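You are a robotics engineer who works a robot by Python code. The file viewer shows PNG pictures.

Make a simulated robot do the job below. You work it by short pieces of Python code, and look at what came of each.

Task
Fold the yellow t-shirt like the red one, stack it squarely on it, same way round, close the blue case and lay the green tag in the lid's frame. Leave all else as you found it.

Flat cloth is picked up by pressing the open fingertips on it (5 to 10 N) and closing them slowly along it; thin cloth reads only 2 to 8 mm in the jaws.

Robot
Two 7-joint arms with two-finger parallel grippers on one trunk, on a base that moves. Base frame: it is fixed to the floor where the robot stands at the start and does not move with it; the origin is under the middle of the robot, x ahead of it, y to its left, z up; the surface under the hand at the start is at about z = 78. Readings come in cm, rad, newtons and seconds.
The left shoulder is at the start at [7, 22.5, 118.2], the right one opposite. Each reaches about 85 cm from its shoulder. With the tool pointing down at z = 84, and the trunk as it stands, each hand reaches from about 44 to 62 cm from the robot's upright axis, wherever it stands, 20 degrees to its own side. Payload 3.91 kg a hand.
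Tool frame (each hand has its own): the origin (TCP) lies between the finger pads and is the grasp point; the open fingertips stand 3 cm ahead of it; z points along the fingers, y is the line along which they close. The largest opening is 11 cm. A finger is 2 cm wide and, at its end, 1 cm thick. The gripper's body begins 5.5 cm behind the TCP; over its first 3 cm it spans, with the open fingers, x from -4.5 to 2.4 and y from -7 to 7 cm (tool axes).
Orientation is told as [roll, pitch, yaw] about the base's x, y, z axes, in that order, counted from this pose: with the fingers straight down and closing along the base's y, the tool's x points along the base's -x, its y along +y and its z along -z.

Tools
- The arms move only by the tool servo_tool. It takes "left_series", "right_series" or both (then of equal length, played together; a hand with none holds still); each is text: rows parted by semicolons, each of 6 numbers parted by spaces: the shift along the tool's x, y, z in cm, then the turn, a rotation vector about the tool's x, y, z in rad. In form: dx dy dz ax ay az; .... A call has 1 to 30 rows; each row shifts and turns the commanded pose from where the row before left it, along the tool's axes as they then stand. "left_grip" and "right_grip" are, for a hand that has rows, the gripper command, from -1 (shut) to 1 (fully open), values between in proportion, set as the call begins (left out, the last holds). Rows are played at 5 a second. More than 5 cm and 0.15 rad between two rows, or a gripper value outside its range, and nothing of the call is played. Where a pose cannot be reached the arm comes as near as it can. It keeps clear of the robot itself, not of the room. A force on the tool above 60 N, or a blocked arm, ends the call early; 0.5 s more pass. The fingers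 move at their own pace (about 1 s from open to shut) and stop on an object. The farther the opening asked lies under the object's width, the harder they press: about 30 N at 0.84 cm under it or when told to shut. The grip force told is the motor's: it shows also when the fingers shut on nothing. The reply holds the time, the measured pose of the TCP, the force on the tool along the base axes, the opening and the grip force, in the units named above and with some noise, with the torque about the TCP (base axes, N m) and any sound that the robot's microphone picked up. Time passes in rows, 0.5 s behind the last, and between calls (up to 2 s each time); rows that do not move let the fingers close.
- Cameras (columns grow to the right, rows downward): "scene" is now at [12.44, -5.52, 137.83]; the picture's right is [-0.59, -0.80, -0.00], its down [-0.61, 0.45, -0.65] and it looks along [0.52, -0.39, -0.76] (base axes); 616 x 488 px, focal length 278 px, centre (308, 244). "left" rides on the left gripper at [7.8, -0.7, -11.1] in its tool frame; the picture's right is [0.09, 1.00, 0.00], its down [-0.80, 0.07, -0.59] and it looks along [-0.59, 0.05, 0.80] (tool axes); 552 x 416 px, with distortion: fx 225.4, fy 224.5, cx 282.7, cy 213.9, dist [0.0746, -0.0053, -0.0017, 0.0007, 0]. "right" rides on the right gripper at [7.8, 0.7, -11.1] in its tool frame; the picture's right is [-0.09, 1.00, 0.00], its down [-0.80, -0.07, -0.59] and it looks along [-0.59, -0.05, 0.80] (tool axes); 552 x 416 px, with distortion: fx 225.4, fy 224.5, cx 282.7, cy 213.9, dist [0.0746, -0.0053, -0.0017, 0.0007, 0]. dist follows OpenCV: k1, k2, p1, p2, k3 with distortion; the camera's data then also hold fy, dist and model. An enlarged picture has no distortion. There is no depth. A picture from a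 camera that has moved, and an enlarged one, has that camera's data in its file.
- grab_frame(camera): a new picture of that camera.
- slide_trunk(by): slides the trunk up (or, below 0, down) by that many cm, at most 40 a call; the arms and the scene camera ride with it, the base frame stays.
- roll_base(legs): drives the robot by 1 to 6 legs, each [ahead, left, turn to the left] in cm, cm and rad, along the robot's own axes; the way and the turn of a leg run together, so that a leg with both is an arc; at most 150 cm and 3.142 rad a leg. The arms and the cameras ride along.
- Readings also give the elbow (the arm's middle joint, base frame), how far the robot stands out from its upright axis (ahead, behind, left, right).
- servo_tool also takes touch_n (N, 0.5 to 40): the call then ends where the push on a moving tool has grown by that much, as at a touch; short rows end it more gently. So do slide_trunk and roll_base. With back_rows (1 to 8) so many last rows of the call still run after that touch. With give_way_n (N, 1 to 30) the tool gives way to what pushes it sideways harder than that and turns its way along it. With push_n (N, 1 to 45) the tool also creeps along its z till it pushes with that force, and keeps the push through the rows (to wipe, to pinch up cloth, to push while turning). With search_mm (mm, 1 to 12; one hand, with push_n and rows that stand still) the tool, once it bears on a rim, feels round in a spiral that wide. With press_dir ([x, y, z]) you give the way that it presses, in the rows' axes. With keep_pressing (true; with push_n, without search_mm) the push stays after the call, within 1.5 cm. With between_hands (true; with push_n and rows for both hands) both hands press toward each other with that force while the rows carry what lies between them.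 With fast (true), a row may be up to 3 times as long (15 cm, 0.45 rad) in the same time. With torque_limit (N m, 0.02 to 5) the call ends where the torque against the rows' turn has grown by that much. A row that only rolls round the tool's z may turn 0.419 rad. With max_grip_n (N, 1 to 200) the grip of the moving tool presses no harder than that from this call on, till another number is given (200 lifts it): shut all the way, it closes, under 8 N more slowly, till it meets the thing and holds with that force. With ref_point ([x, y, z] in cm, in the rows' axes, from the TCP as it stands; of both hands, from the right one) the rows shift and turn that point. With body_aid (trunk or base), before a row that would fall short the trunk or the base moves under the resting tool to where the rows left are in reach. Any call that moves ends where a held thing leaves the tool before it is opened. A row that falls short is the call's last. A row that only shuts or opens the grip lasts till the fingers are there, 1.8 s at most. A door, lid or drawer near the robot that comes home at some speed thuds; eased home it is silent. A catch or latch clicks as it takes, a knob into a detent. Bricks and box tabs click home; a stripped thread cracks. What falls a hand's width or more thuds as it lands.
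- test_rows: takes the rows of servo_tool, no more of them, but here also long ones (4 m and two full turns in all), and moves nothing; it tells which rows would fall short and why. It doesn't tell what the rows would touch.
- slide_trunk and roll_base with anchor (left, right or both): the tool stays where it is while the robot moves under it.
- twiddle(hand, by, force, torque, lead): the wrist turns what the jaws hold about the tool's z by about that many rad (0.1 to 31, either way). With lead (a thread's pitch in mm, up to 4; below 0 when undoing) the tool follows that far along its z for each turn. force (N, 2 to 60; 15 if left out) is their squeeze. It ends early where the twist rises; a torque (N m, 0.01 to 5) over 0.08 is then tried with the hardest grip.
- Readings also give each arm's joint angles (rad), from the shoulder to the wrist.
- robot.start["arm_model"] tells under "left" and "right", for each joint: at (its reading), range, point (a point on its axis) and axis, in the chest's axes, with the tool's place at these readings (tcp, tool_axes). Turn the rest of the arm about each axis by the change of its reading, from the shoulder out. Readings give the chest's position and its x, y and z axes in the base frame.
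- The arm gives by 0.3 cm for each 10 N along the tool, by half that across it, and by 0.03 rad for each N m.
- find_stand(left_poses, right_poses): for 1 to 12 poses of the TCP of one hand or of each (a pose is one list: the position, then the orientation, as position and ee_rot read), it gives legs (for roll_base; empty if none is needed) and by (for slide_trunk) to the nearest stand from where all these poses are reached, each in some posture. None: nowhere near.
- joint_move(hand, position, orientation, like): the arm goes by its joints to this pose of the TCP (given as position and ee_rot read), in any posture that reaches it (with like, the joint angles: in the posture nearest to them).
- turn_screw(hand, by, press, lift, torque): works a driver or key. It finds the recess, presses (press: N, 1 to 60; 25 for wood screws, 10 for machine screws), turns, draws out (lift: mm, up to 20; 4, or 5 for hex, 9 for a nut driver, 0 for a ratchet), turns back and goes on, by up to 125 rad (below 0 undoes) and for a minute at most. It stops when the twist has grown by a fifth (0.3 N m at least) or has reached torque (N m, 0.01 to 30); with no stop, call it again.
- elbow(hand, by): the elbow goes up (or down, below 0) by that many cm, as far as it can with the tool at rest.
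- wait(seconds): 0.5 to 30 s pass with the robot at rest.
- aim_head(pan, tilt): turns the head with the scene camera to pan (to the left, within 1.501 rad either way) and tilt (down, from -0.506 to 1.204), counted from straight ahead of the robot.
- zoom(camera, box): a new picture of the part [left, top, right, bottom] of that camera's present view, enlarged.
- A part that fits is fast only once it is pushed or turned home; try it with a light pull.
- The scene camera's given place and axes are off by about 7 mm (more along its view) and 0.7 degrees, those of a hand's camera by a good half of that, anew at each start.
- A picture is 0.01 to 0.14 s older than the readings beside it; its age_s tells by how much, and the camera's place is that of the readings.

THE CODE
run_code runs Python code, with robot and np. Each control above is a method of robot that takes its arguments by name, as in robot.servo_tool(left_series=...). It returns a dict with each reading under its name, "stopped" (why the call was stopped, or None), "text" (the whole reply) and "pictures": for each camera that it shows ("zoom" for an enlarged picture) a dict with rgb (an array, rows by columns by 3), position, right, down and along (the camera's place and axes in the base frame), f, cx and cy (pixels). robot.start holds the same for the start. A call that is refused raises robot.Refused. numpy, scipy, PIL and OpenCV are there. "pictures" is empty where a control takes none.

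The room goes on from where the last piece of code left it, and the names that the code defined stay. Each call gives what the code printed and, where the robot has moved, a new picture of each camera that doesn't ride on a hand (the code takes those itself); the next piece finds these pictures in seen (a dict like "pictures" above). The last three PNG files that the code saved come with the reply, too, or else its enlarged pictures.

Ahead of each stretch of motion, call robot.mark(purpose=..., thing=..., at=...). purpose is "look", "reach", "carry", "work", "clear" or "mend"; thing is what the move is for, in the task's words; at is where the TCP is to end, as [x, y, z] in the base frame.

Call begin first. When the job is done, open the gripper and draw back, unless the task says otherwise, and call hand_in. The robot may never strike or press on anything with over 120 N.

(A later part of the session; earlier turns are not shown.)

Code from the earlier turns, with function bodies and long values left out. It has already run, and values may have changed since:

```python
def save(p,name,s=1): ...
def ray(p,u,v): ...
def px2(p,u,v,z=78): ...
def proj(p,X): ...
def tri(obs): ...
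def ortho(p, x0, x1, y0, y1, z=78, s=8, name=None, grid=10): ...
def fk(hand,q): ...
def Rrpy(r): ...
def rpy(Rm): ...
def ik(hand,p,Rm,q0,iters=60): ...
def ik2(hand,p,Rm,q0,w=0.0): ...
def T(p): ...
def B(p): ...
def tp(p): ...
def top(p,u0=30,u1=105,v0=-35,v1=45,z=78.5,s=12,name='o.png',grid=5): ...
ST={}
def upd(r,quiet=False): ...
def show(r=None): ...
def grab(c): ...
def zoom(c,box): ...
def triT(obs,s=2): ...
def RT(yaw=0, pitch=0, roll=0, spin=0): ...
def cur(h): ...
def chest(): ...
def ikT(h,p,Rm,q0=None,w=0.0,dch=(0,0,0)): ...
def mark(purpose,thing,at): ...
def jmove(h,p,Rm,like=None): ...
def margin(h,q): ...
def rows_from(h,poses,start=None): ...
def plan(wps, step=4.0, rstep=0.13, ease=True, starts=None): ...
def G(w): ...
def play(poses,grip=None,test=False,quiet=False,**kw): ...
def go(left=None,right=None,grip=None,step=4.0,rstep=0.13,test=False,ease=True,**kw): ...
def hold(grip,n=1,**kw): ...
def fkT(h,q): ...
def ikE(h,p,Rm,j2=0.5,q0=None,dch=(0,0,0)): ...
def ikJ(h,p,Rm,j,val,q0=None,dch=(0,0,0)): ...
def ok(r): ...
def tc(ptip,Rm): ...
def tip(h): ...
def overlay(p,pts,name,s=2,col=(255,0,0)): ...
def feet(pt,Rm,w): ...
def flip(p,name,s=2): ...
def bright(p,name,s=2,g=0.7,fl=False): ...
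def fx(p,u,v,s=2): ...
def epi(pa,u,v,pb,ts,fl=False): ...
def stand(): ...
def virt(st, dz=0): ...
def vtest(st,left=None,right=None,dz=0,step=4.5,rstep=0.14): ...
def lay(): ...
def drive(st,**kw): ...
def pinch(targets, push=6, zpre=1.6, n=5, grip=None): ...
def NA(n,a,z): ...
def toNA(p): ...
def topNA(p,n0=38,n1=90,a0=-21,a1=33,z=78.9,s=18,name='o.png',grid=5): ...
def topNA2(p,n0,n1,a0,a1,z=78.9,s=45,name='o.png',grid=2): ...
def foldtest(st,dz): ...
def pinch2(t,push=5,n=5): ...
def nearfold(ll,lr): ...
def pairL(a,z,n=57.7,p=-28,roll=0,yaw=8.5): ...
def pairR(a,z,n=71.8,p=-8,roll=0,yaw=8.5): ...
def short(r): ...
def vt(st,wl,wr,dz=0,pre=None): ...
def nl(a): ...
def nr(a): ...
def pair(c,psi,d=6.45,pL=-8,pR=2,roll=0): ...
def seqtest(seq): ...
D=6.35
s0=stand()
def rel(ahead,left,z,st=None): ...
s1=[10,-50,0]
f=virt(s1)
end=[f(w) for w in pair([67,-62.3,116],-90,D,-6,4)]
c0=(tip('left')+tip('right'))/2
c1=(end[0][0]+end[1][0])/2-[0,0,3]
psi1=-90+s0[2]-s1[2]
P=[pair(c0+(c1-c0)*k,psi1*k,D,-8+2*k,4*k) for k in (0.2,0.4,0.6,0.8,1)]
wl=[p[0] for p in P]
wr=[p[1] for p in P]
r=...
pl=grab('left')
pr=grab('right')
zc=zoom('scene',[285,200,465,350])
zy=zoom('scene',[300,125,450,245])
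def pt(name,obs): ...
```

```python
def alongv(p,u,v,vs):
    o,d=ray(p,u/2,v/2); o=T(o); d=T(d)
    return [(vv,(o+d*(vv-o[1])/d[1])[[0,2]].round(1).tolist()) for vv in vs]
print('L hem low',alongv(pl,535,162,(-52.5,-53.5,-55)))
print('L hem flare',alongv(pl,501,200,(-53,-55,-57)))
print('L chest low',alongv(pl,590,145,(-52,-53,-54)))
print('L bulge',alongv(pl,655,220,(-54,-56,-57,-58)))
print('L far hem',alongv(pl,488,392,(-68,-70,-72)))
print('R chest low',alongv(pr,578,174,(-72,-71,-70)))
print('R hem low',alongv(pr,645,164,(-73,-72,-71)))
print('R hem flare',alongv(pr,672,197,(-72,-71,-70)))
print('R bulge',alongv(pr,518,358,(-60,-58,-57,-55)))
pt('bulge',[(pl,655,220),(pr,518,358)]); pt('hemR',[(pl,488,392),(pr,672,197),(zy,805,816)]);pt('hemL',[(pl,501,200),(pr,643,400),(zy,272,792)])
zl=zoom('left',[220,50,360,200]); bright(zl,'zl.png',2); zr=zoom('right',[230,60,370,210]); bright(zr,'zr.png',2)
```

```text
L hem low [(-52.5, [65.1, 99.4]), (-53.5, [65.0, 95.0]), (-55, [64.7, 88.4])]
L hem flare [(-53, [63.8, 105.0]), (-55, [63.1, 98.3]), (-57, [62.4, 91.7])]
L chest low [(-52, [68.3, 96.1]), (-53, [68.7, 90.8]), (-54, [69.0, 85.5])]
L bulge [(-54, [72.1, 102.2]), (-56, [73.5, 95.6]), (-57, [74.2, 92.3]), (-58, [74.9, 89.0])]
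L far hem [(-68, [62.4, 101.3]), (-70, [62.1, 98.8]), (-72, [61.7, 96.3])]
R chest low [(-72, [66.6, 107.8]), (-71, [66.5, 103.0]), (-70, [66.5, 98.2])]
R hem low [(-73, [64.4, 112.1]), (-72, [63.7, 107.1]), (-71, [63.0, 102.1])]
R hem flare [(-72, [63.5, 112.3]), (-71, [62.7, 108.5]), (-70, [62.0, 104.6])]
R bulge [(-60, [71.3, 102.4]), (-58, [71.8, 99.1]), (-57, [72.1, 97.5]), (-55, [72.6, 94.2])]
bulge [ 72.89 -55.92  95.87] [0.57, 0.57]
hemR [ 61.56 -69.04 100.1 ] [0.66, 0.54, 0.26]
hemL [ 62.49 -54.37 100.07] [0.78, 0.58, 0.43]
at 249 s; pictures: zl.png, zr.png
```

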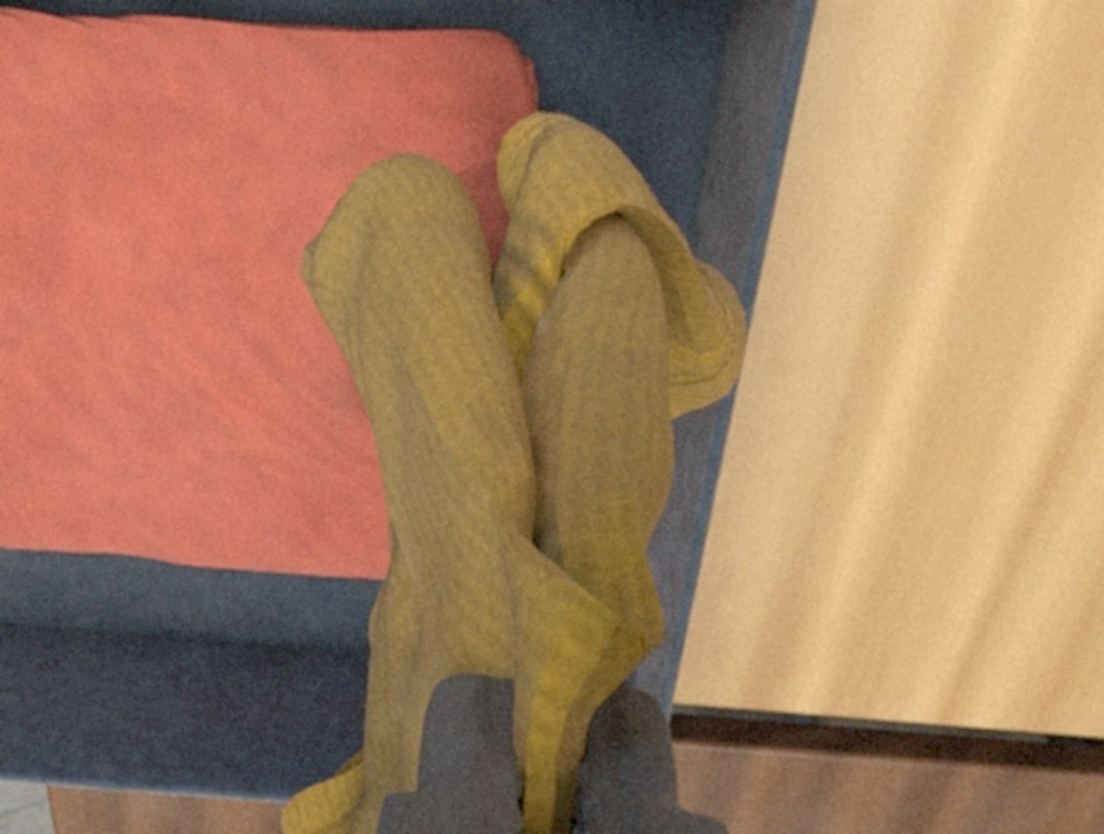

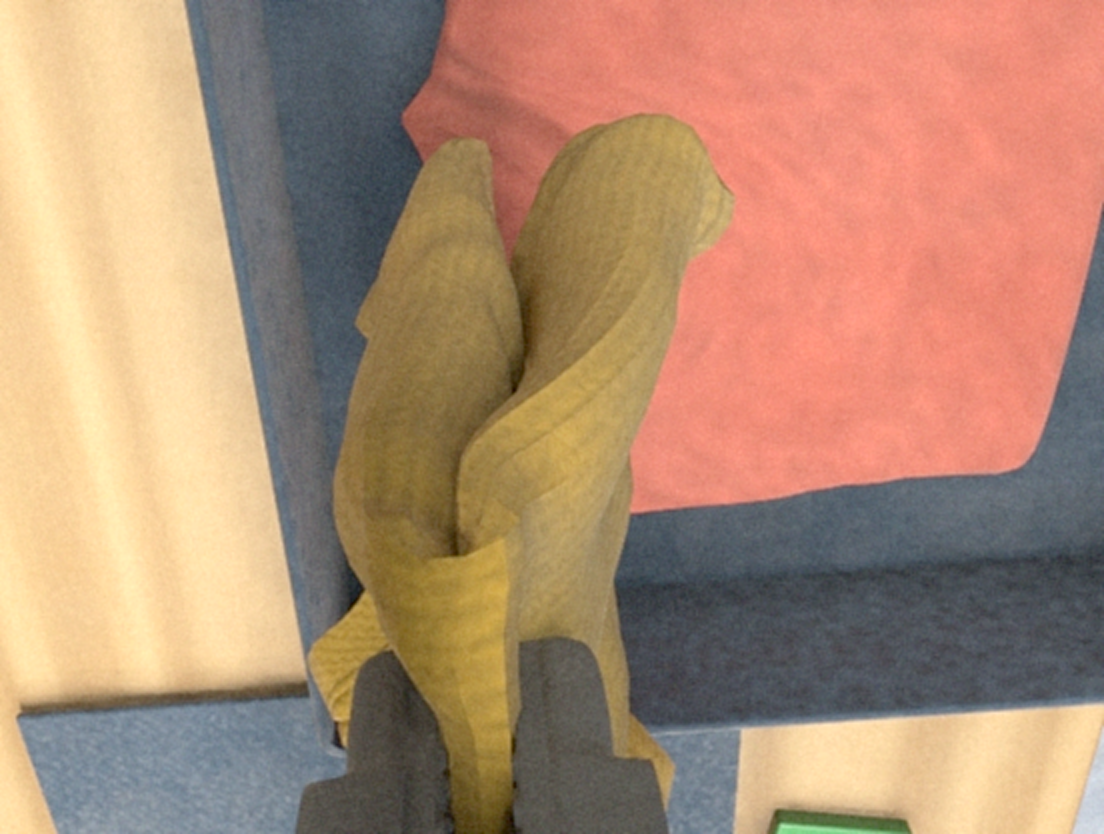

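```python
VC=-62.5
P=[pair([u,VC,z],-90,6.4,-6,4) for u,z in [(66.6,112),(66.8,108),(67.8,104.2),(66.8,102.2),(64.6,99.6)]]
wl=[p[0] for p in P]; wr=[p[1] for p in P]
r=go(left=wl,right=wr,step=1.7,test=True)
if ok(r):
    go(left=wl,right=wr,step=1.7)
    pl=grab('left'); pr=grab('right')
    bright(pl,'l.png'); bright(pr,'r.png'); zc=zoom('scene',[285,170,465,350]); bright(zc,'zc.png',2)
```

```text
12 rows: every row is in reach
l T [ 64.64 -55.76 102.61] rpyT [  0.   -5.9 -89.8] F [-0.5, -2.8, 0.9] w 0.65 gf 29.6 q [ 1.82 -0.11 -2.13  1.15 -1.    0.49  1.33]
r T [ 64.6  -68.99 102.55] rpyT [ 0.  -4.1 90.2] F [1.0, 1.6, 0.2] w 0.7 gf 24.0 q [ 1.9   0.61 -2.17  1.55 -1.1   0.31  0.95]
clock: 252.8 | left joints allow a turn about the tool's z of: [4.712, -1.92] | right joints allow a turn about the tool's z of: [2.094, -4.014] | robot x, y, heading: [-7.99, -50.13, -0.353] | chest position: [-7.68, -50.38, 132.29] | stopped: None
at 253 s; pictures: scene, l.png, r.png, zc.png
```

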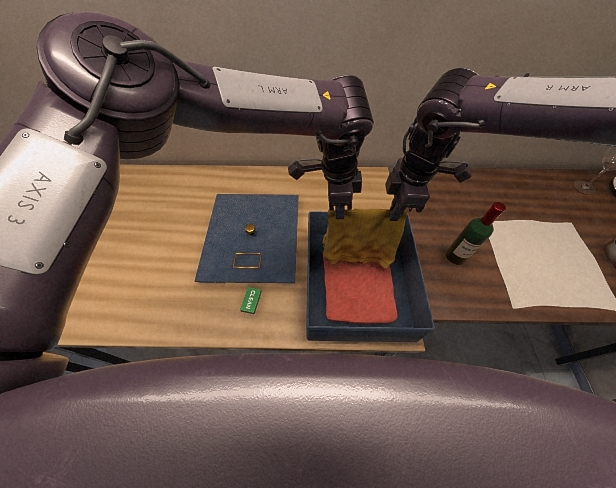

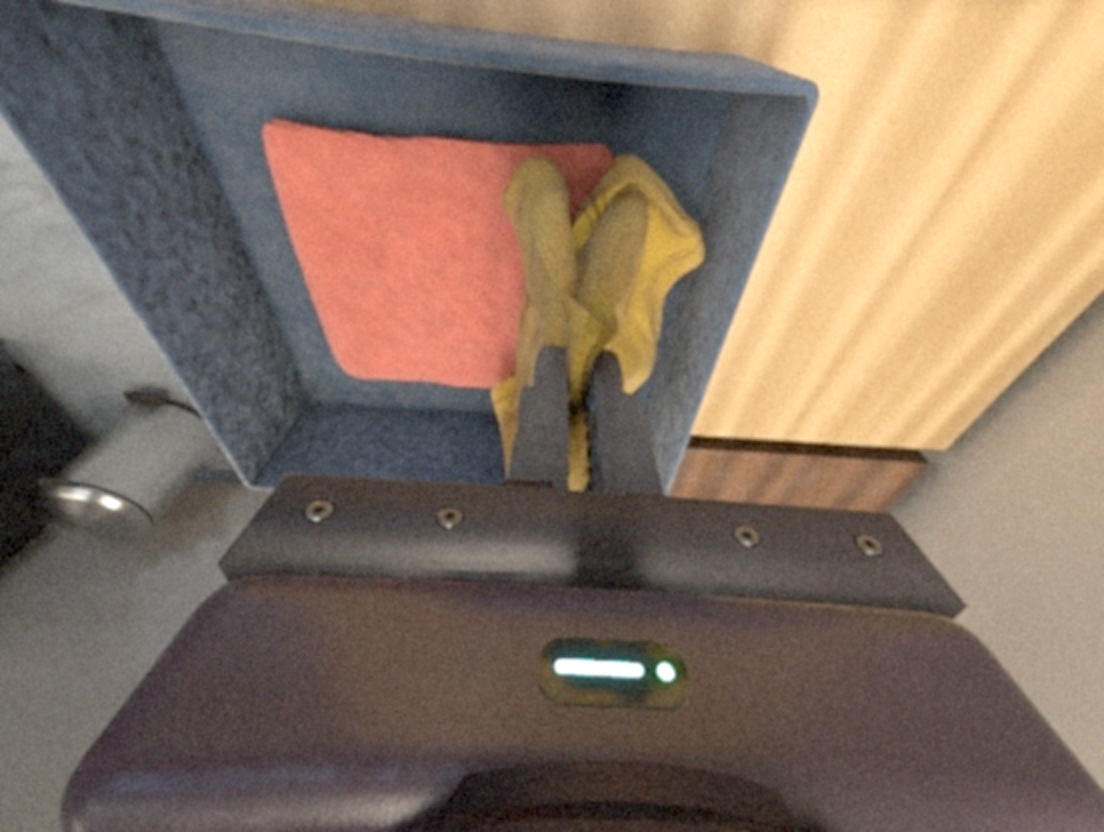

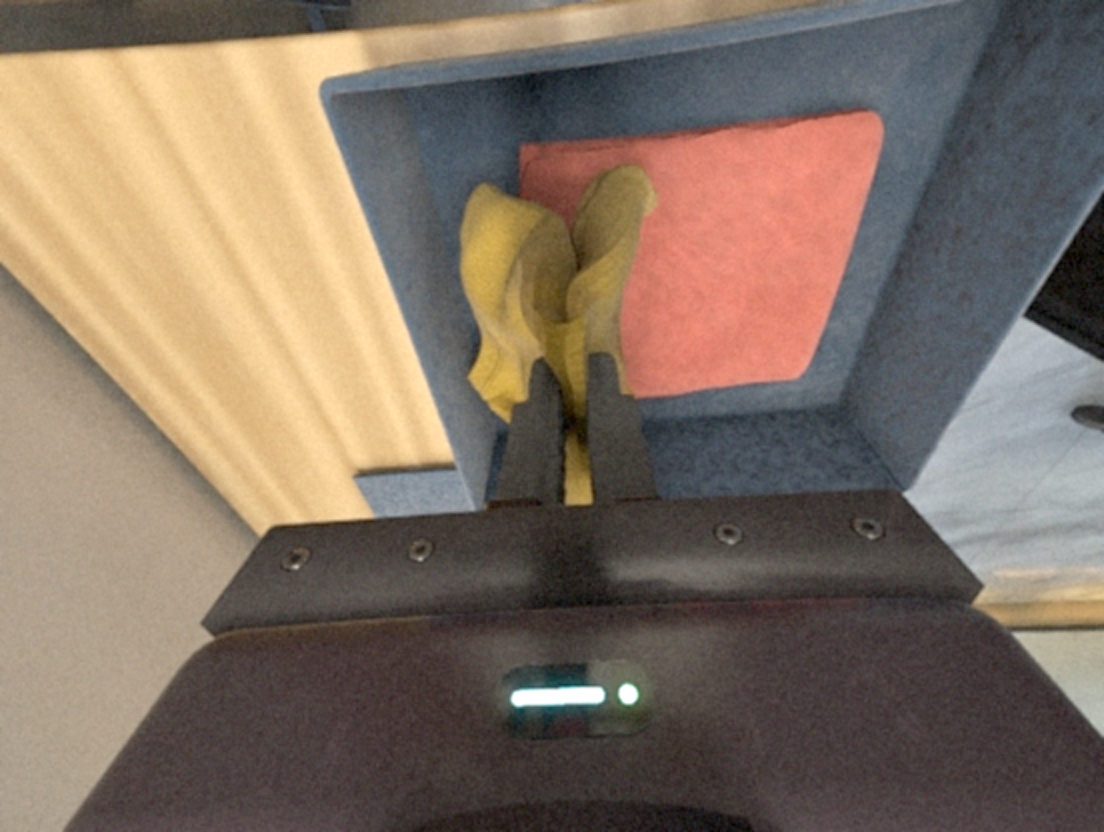

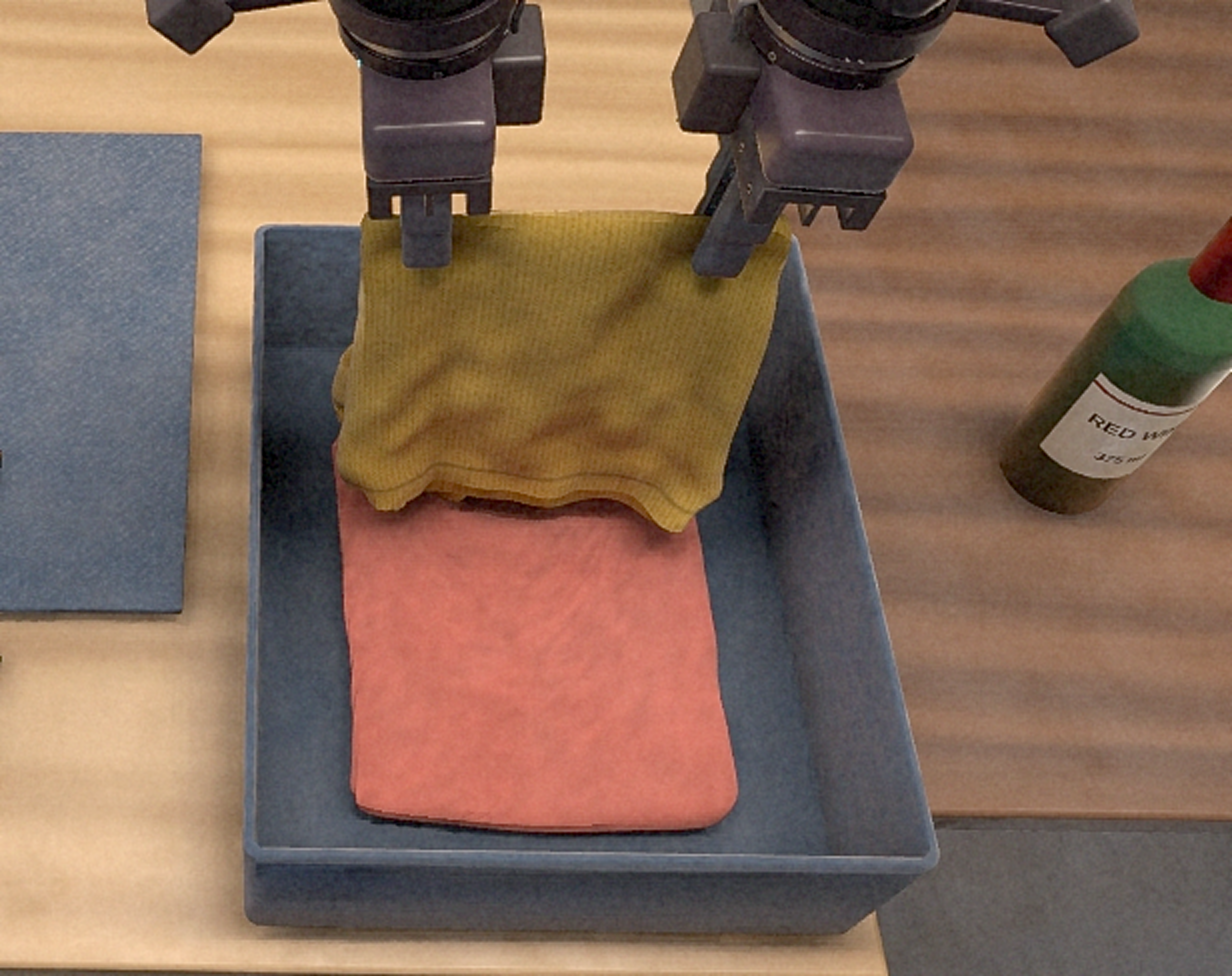

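```python
zl=zoom('left',[235,60,375,210]); bright(zl,'zl.png',2); zr=zoom('right',[210,65,350,215]); bright(zr,'zr.png',2)
pt('r shoulder',[(pl,632,393),(pr,484,184)]); pt('l bulge',[(pl,704,245),(pr,469,377)]); pt('l shoulder',[(pl,628,155),(pr,505,421)])
pt('hemR',[(pl,491,390),(pr,657,203),(zc,680,531)]);pt('hemL',[(pl,504,200),(pr,633,392),(zc,386,510)])
```

```text
r shoulder [ 70.55 -70.73  81.38] [1.06, 1.06]
l bulge [ 73.53 -57.44  82.44] [0.13, 0.13]
l shoulder [ 69.41 -53.03  82.94] [1.73, 1.73]
hemR [ 59.27 -69.84  83.89] [0.36, 0.33, 0.4]
hemL [ 60.4  -55.61  83.41] [0.28, 0.22, 0.1]
at 253 s; pictures: zl.png, zr.png
```

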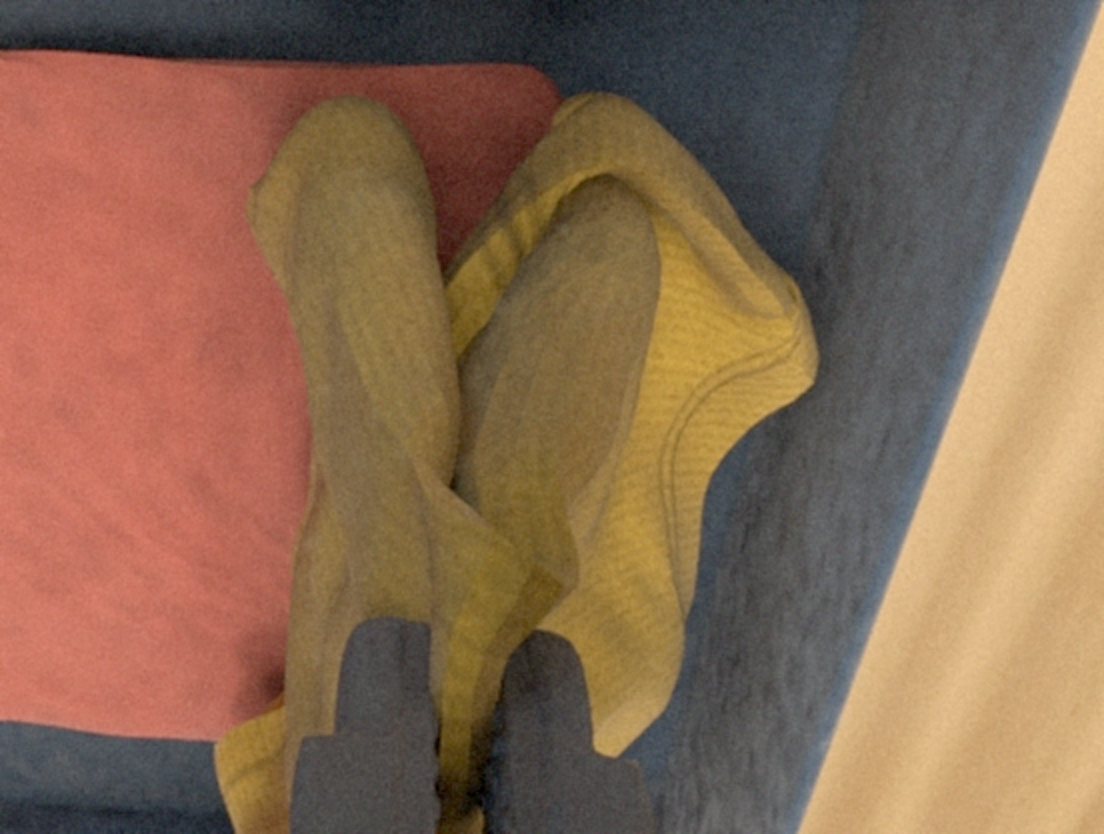

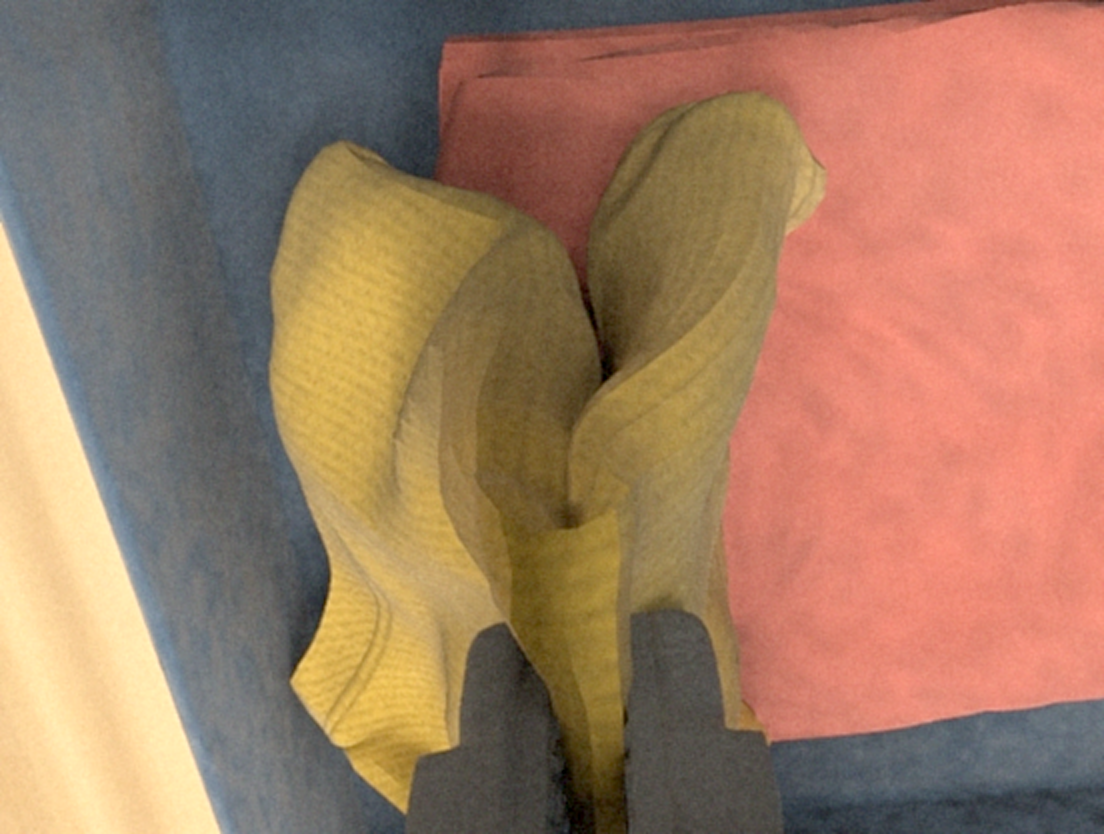

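```python
P=[pair([u,VC-0.1,z],-90,6.4,-6,4) for u,z in [(63.8,97.6),(61.6,95.6),(58.5,92.8),(55.0,89.2)]]
wl=[p[0] for p in P]; wr=[p[1] for p in P]
r=go(left=wl,right=wr,step=1.5,test=True)
if ok(r):
    go(left=wl,right=wr,step=1.5)
    pl=grab('left'); pr=grab('right')
    bright(pl,'l.png'); bright(pr,'r.png'); zc=zoom('scene',[285,190,465,350]); bright(zc,'zc.png',2)
```

```text
11 rows: every row is in reach
l T [ 54.96 -55.84  92.21] rpyT [  0.   -6.4 -90.2] F [0.1, -2.6, 1.9] w 0.65 gf 30.3 q [ 1.66 -0.04 -2.15  1.44 -0.89  0.16  1.5 ]
r T [ 54.94 -69.22  92.23] rpyT [ 0.  -3.7 89.8] F [-0.5, 0.4, 1.8] w 0.7 gf 23.3 q [ 1.67  0.77 -2.17  1.81 -0.99 -0.02  1.03]
clock: 255.9 | left joints allow a turn about the tool's z of: [4.712, -1.92] | right joints allow a turn about the tool's z of: [2.094, -4.189] | robot x, y, heading: [-7.99, -50.13, -0.353] | chest position: [-7.76, -50.37, 132.15] | stopped: None
at 256 s; pictures: scene, l.png, r.png, zc.png
```

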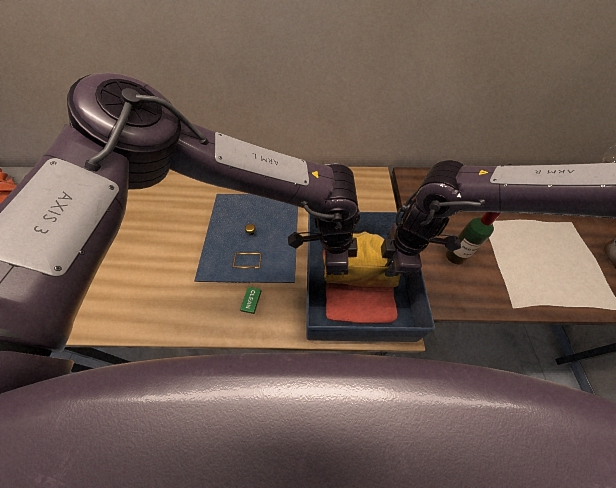

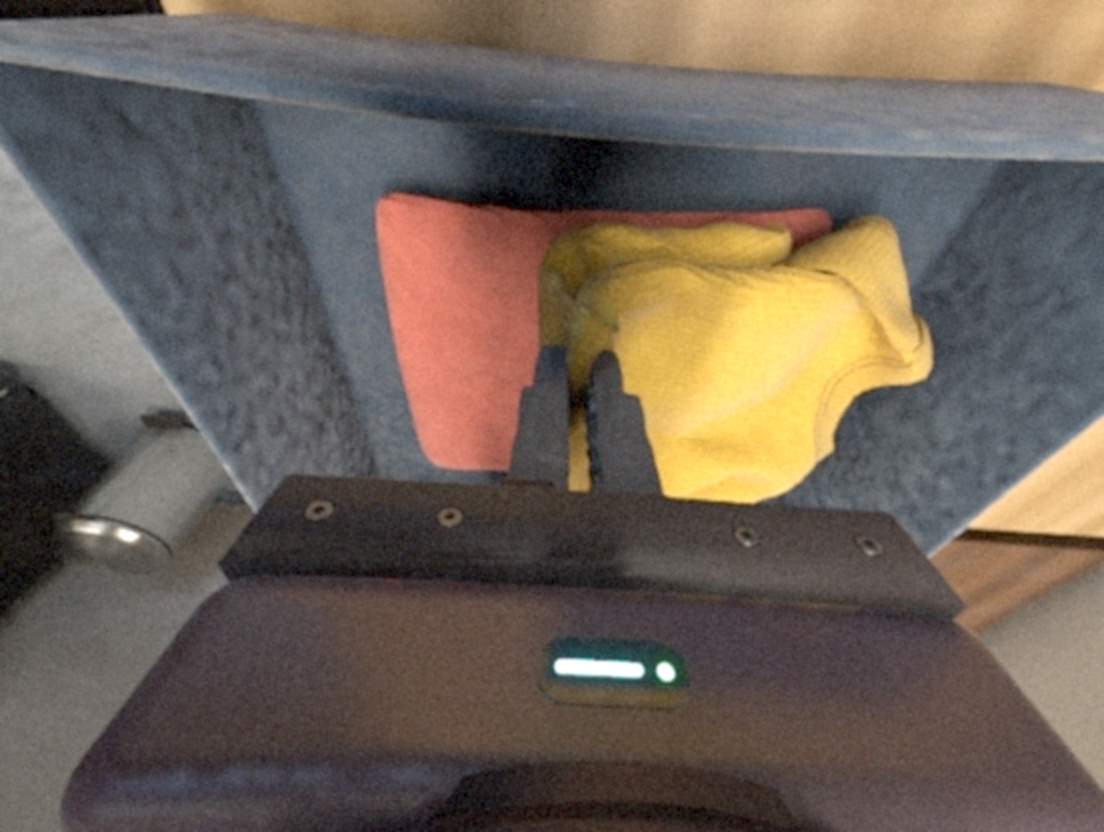

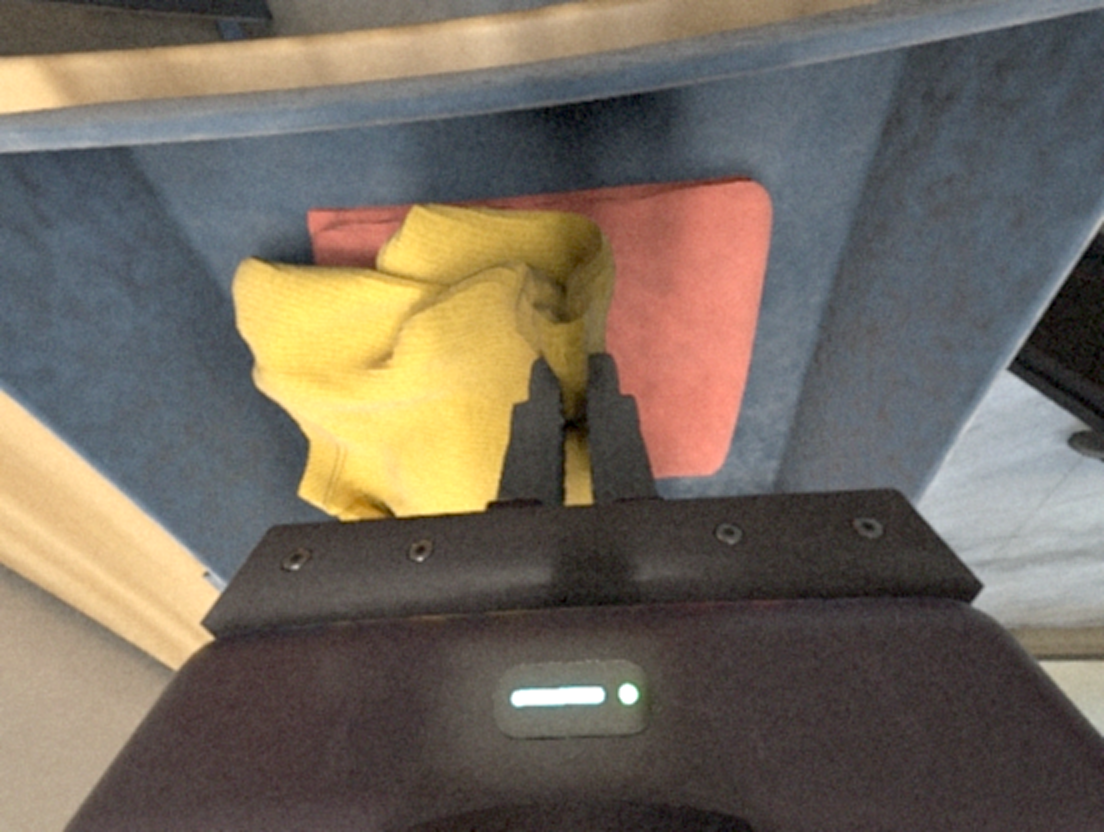

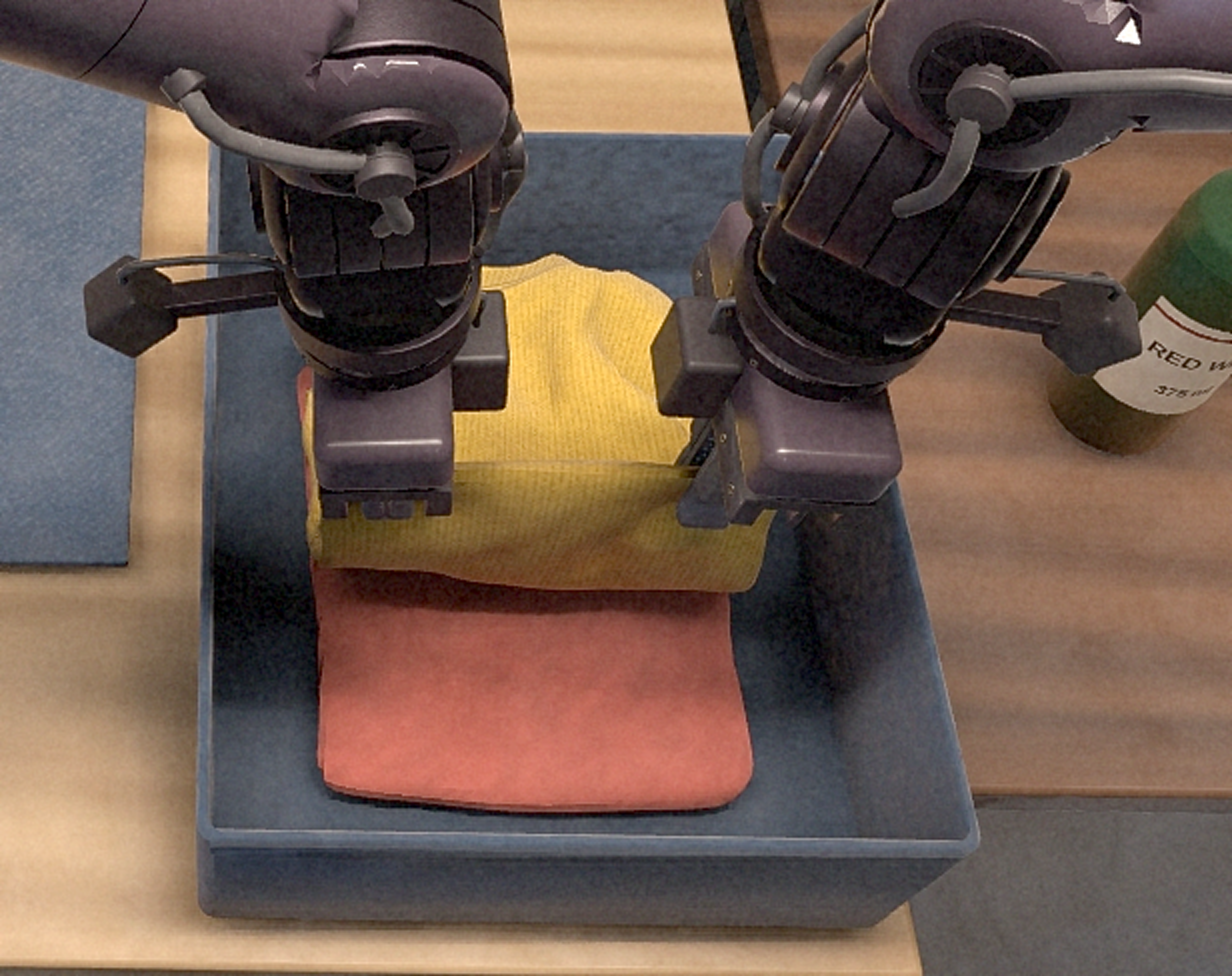

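```python
top(pl,40,78,-80,-45,80.8,24,'tl.png'); top(pr,40,78,-80,-45,80.8,24,'tr.png')
print('l collar'); pt('',[(pl,922,378),(pr,298,495)]); pt('r collar',[(pl,833,452),(pr,256,383),(zc,553,255)])
```

```text
l collar
 [ 71.72 -58.63  84.6 ] [0.0, 0.0]
r collar [ 71.54 -65.44  82.88] [0.18, 0.12, 0.14]
at 256 s; pictures: tl.png, tr.png
```

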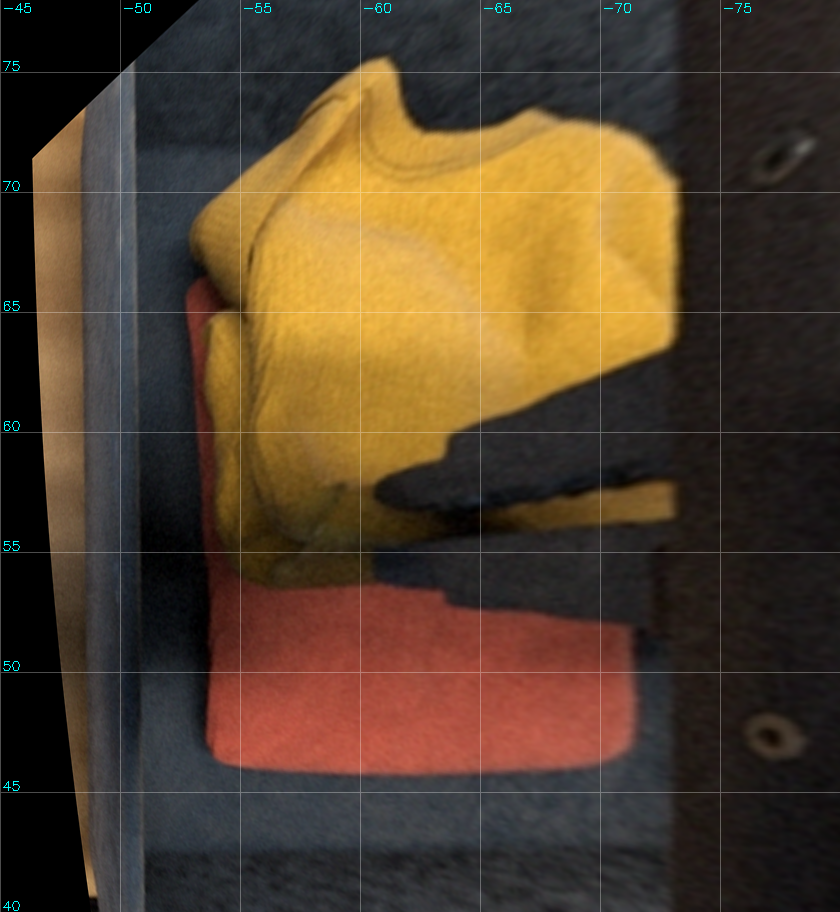

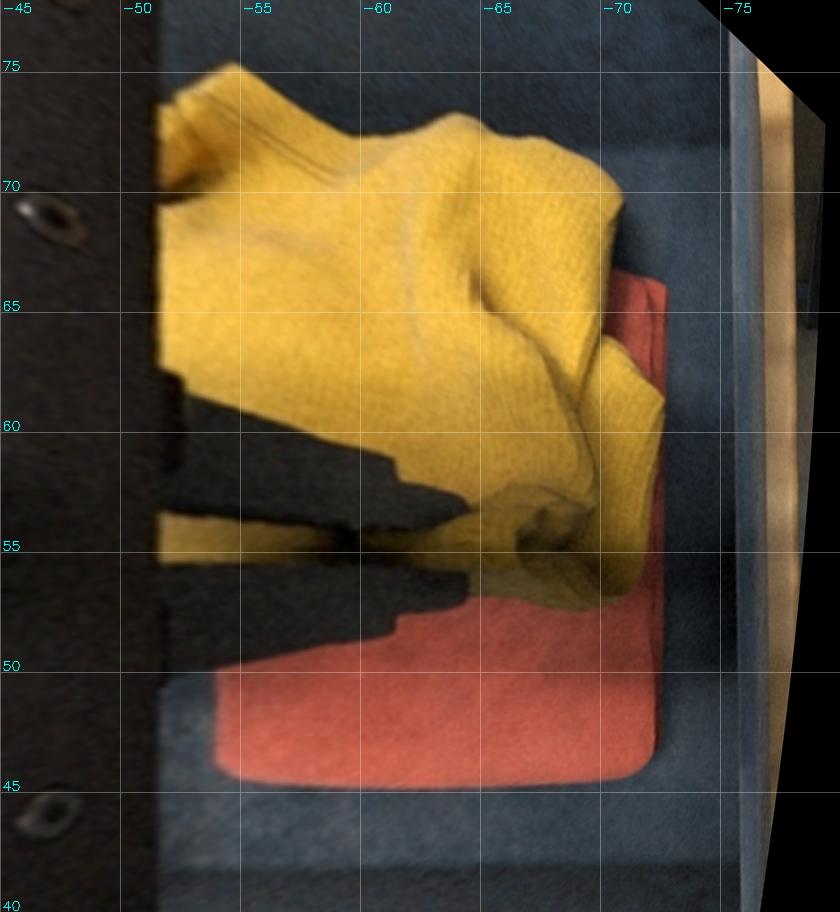

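```python
zl=zoom('left',[340,90,500,260]); bright(zl,'zl.png',2,g=1.0); zr=zoom('right',[90,110,240,270]); bright(zr,'zr.png',2,g=1.0)
zs=zoom('scene',[335,215,400,270]); bright(zs,'zs.png',2)
```

```text
at 256 s; pictures: zl.png, zr.png, zs.png
```

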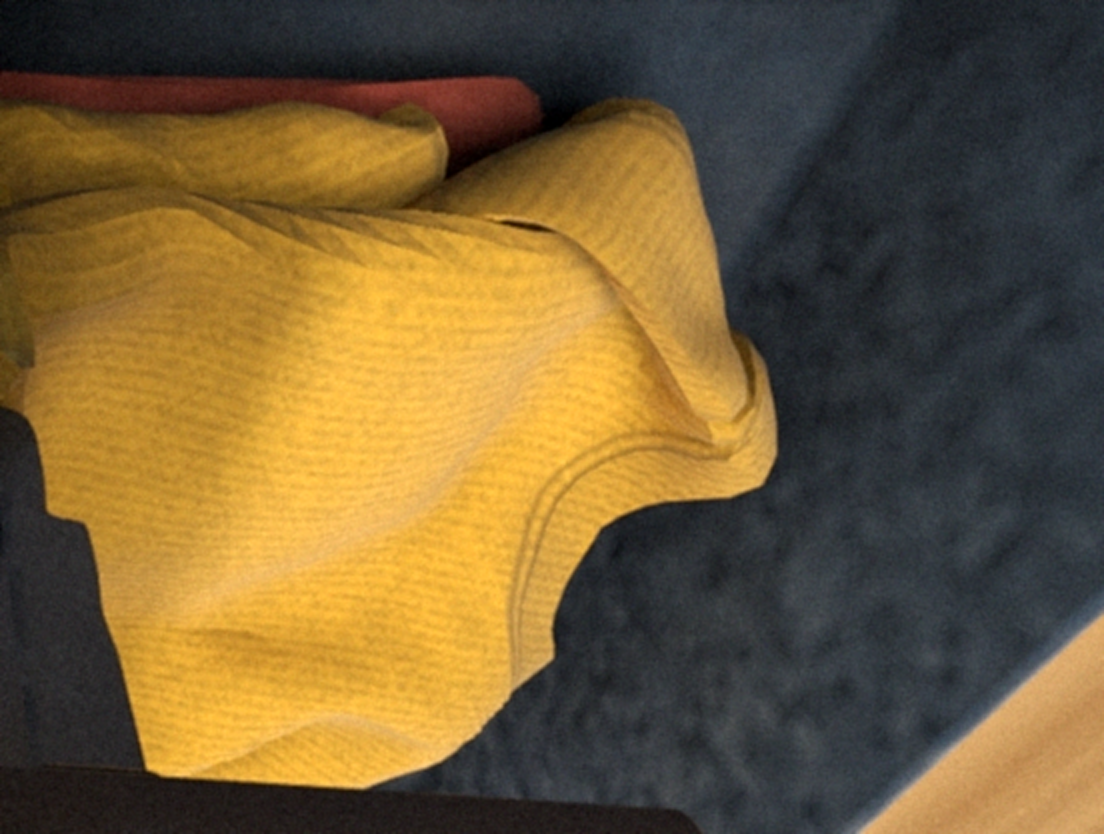

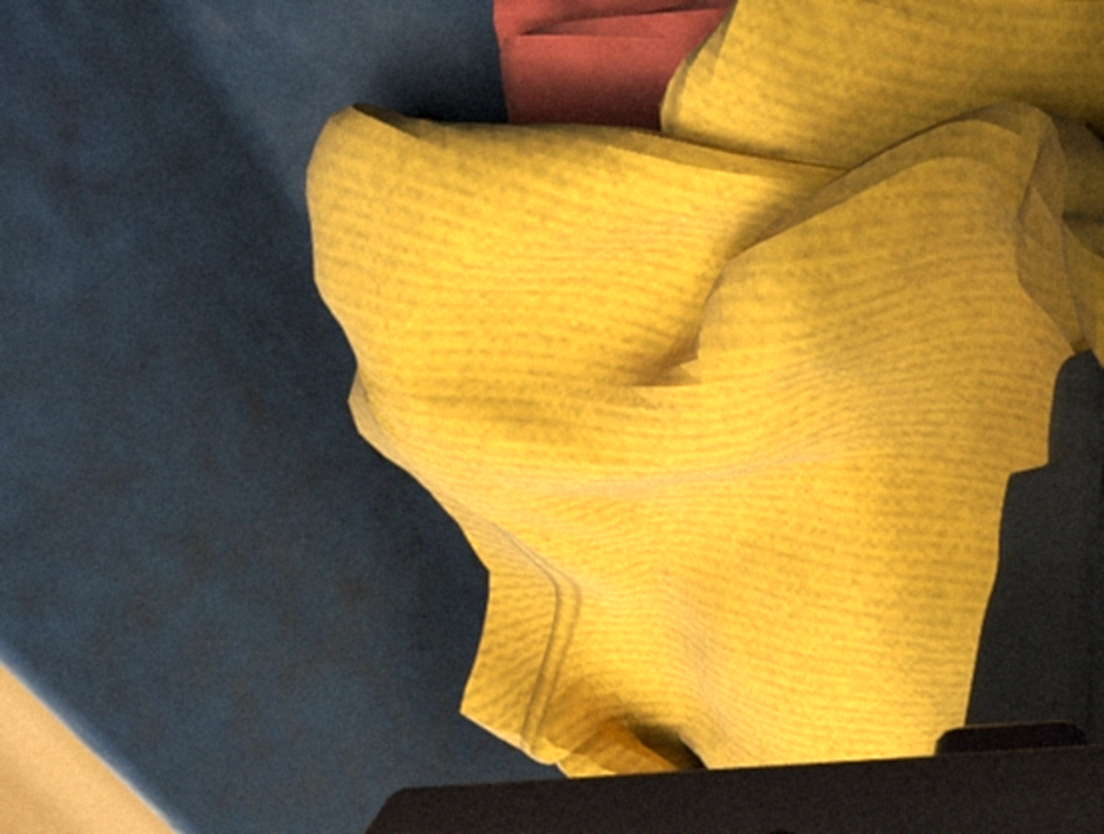

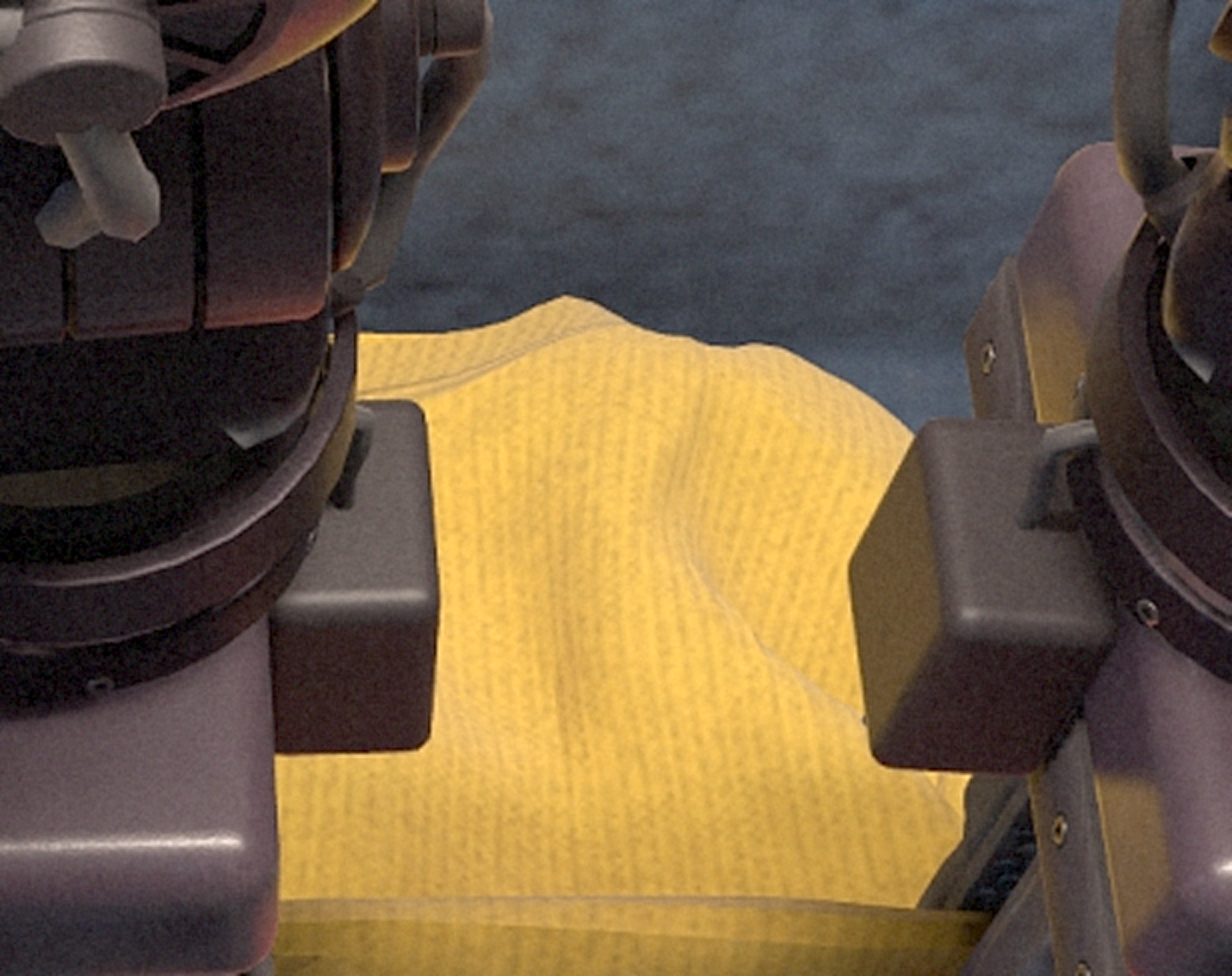

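```python
P=[pair([u,v,z],-90,6.45,-6,4) for u,v,z in [(52.3,-62.7,87.2),(49.8,-62.85,85.0),(48.3,-62.9,83.4)]]
wl=[p[0] for p in P]; wr=[p[1] for p in P]
r=go(left=wl,right=wr,step=1.2,test=True)
if ok(r):
    go(left=wl,right=wr,step=1.2)
    pl=grab('left'); pr=grab('right')
    bright(pl,'l.png',g=0.9); bright(pr,'r.png',g=0.9); zc=zoom('scene',[285,200,465,350]); bright(zc,'zc.png',2)
```

```text
9 rows: every row is in reach
l T [ 48.34 -56.11  86.38] rpyT [  0.   -5.8 -90. ] F [0.3, -3.0, 2.6] w 0.65 gf 30.5 q [ 1.52 -0.07 -2.21  1.51 -0.83 -0.02  1.58]
r T [ 48.34 -69.55  86.41] rpyT [ 0.1 -4.2 89.9] F [-1.2, 0.7, 1.6] w 0.7 gf 23.2 q [ 1.48  0.84 -2.17  1.9  -0.88 -0.23  0.99]
clock: 258.1 | left joints allow a turn about the tool's z of: [4.887, -1.92] | right joints allow a turn about the tool's z of: [2.094, -4.014] | robot x, y, heading: [-7.99, -50.13, -0.353] | chest position: [-7.82, -50.35, 132.63] | stopped: None
at 259 s; pictures: scene, l.png, r.png, zc.png
```

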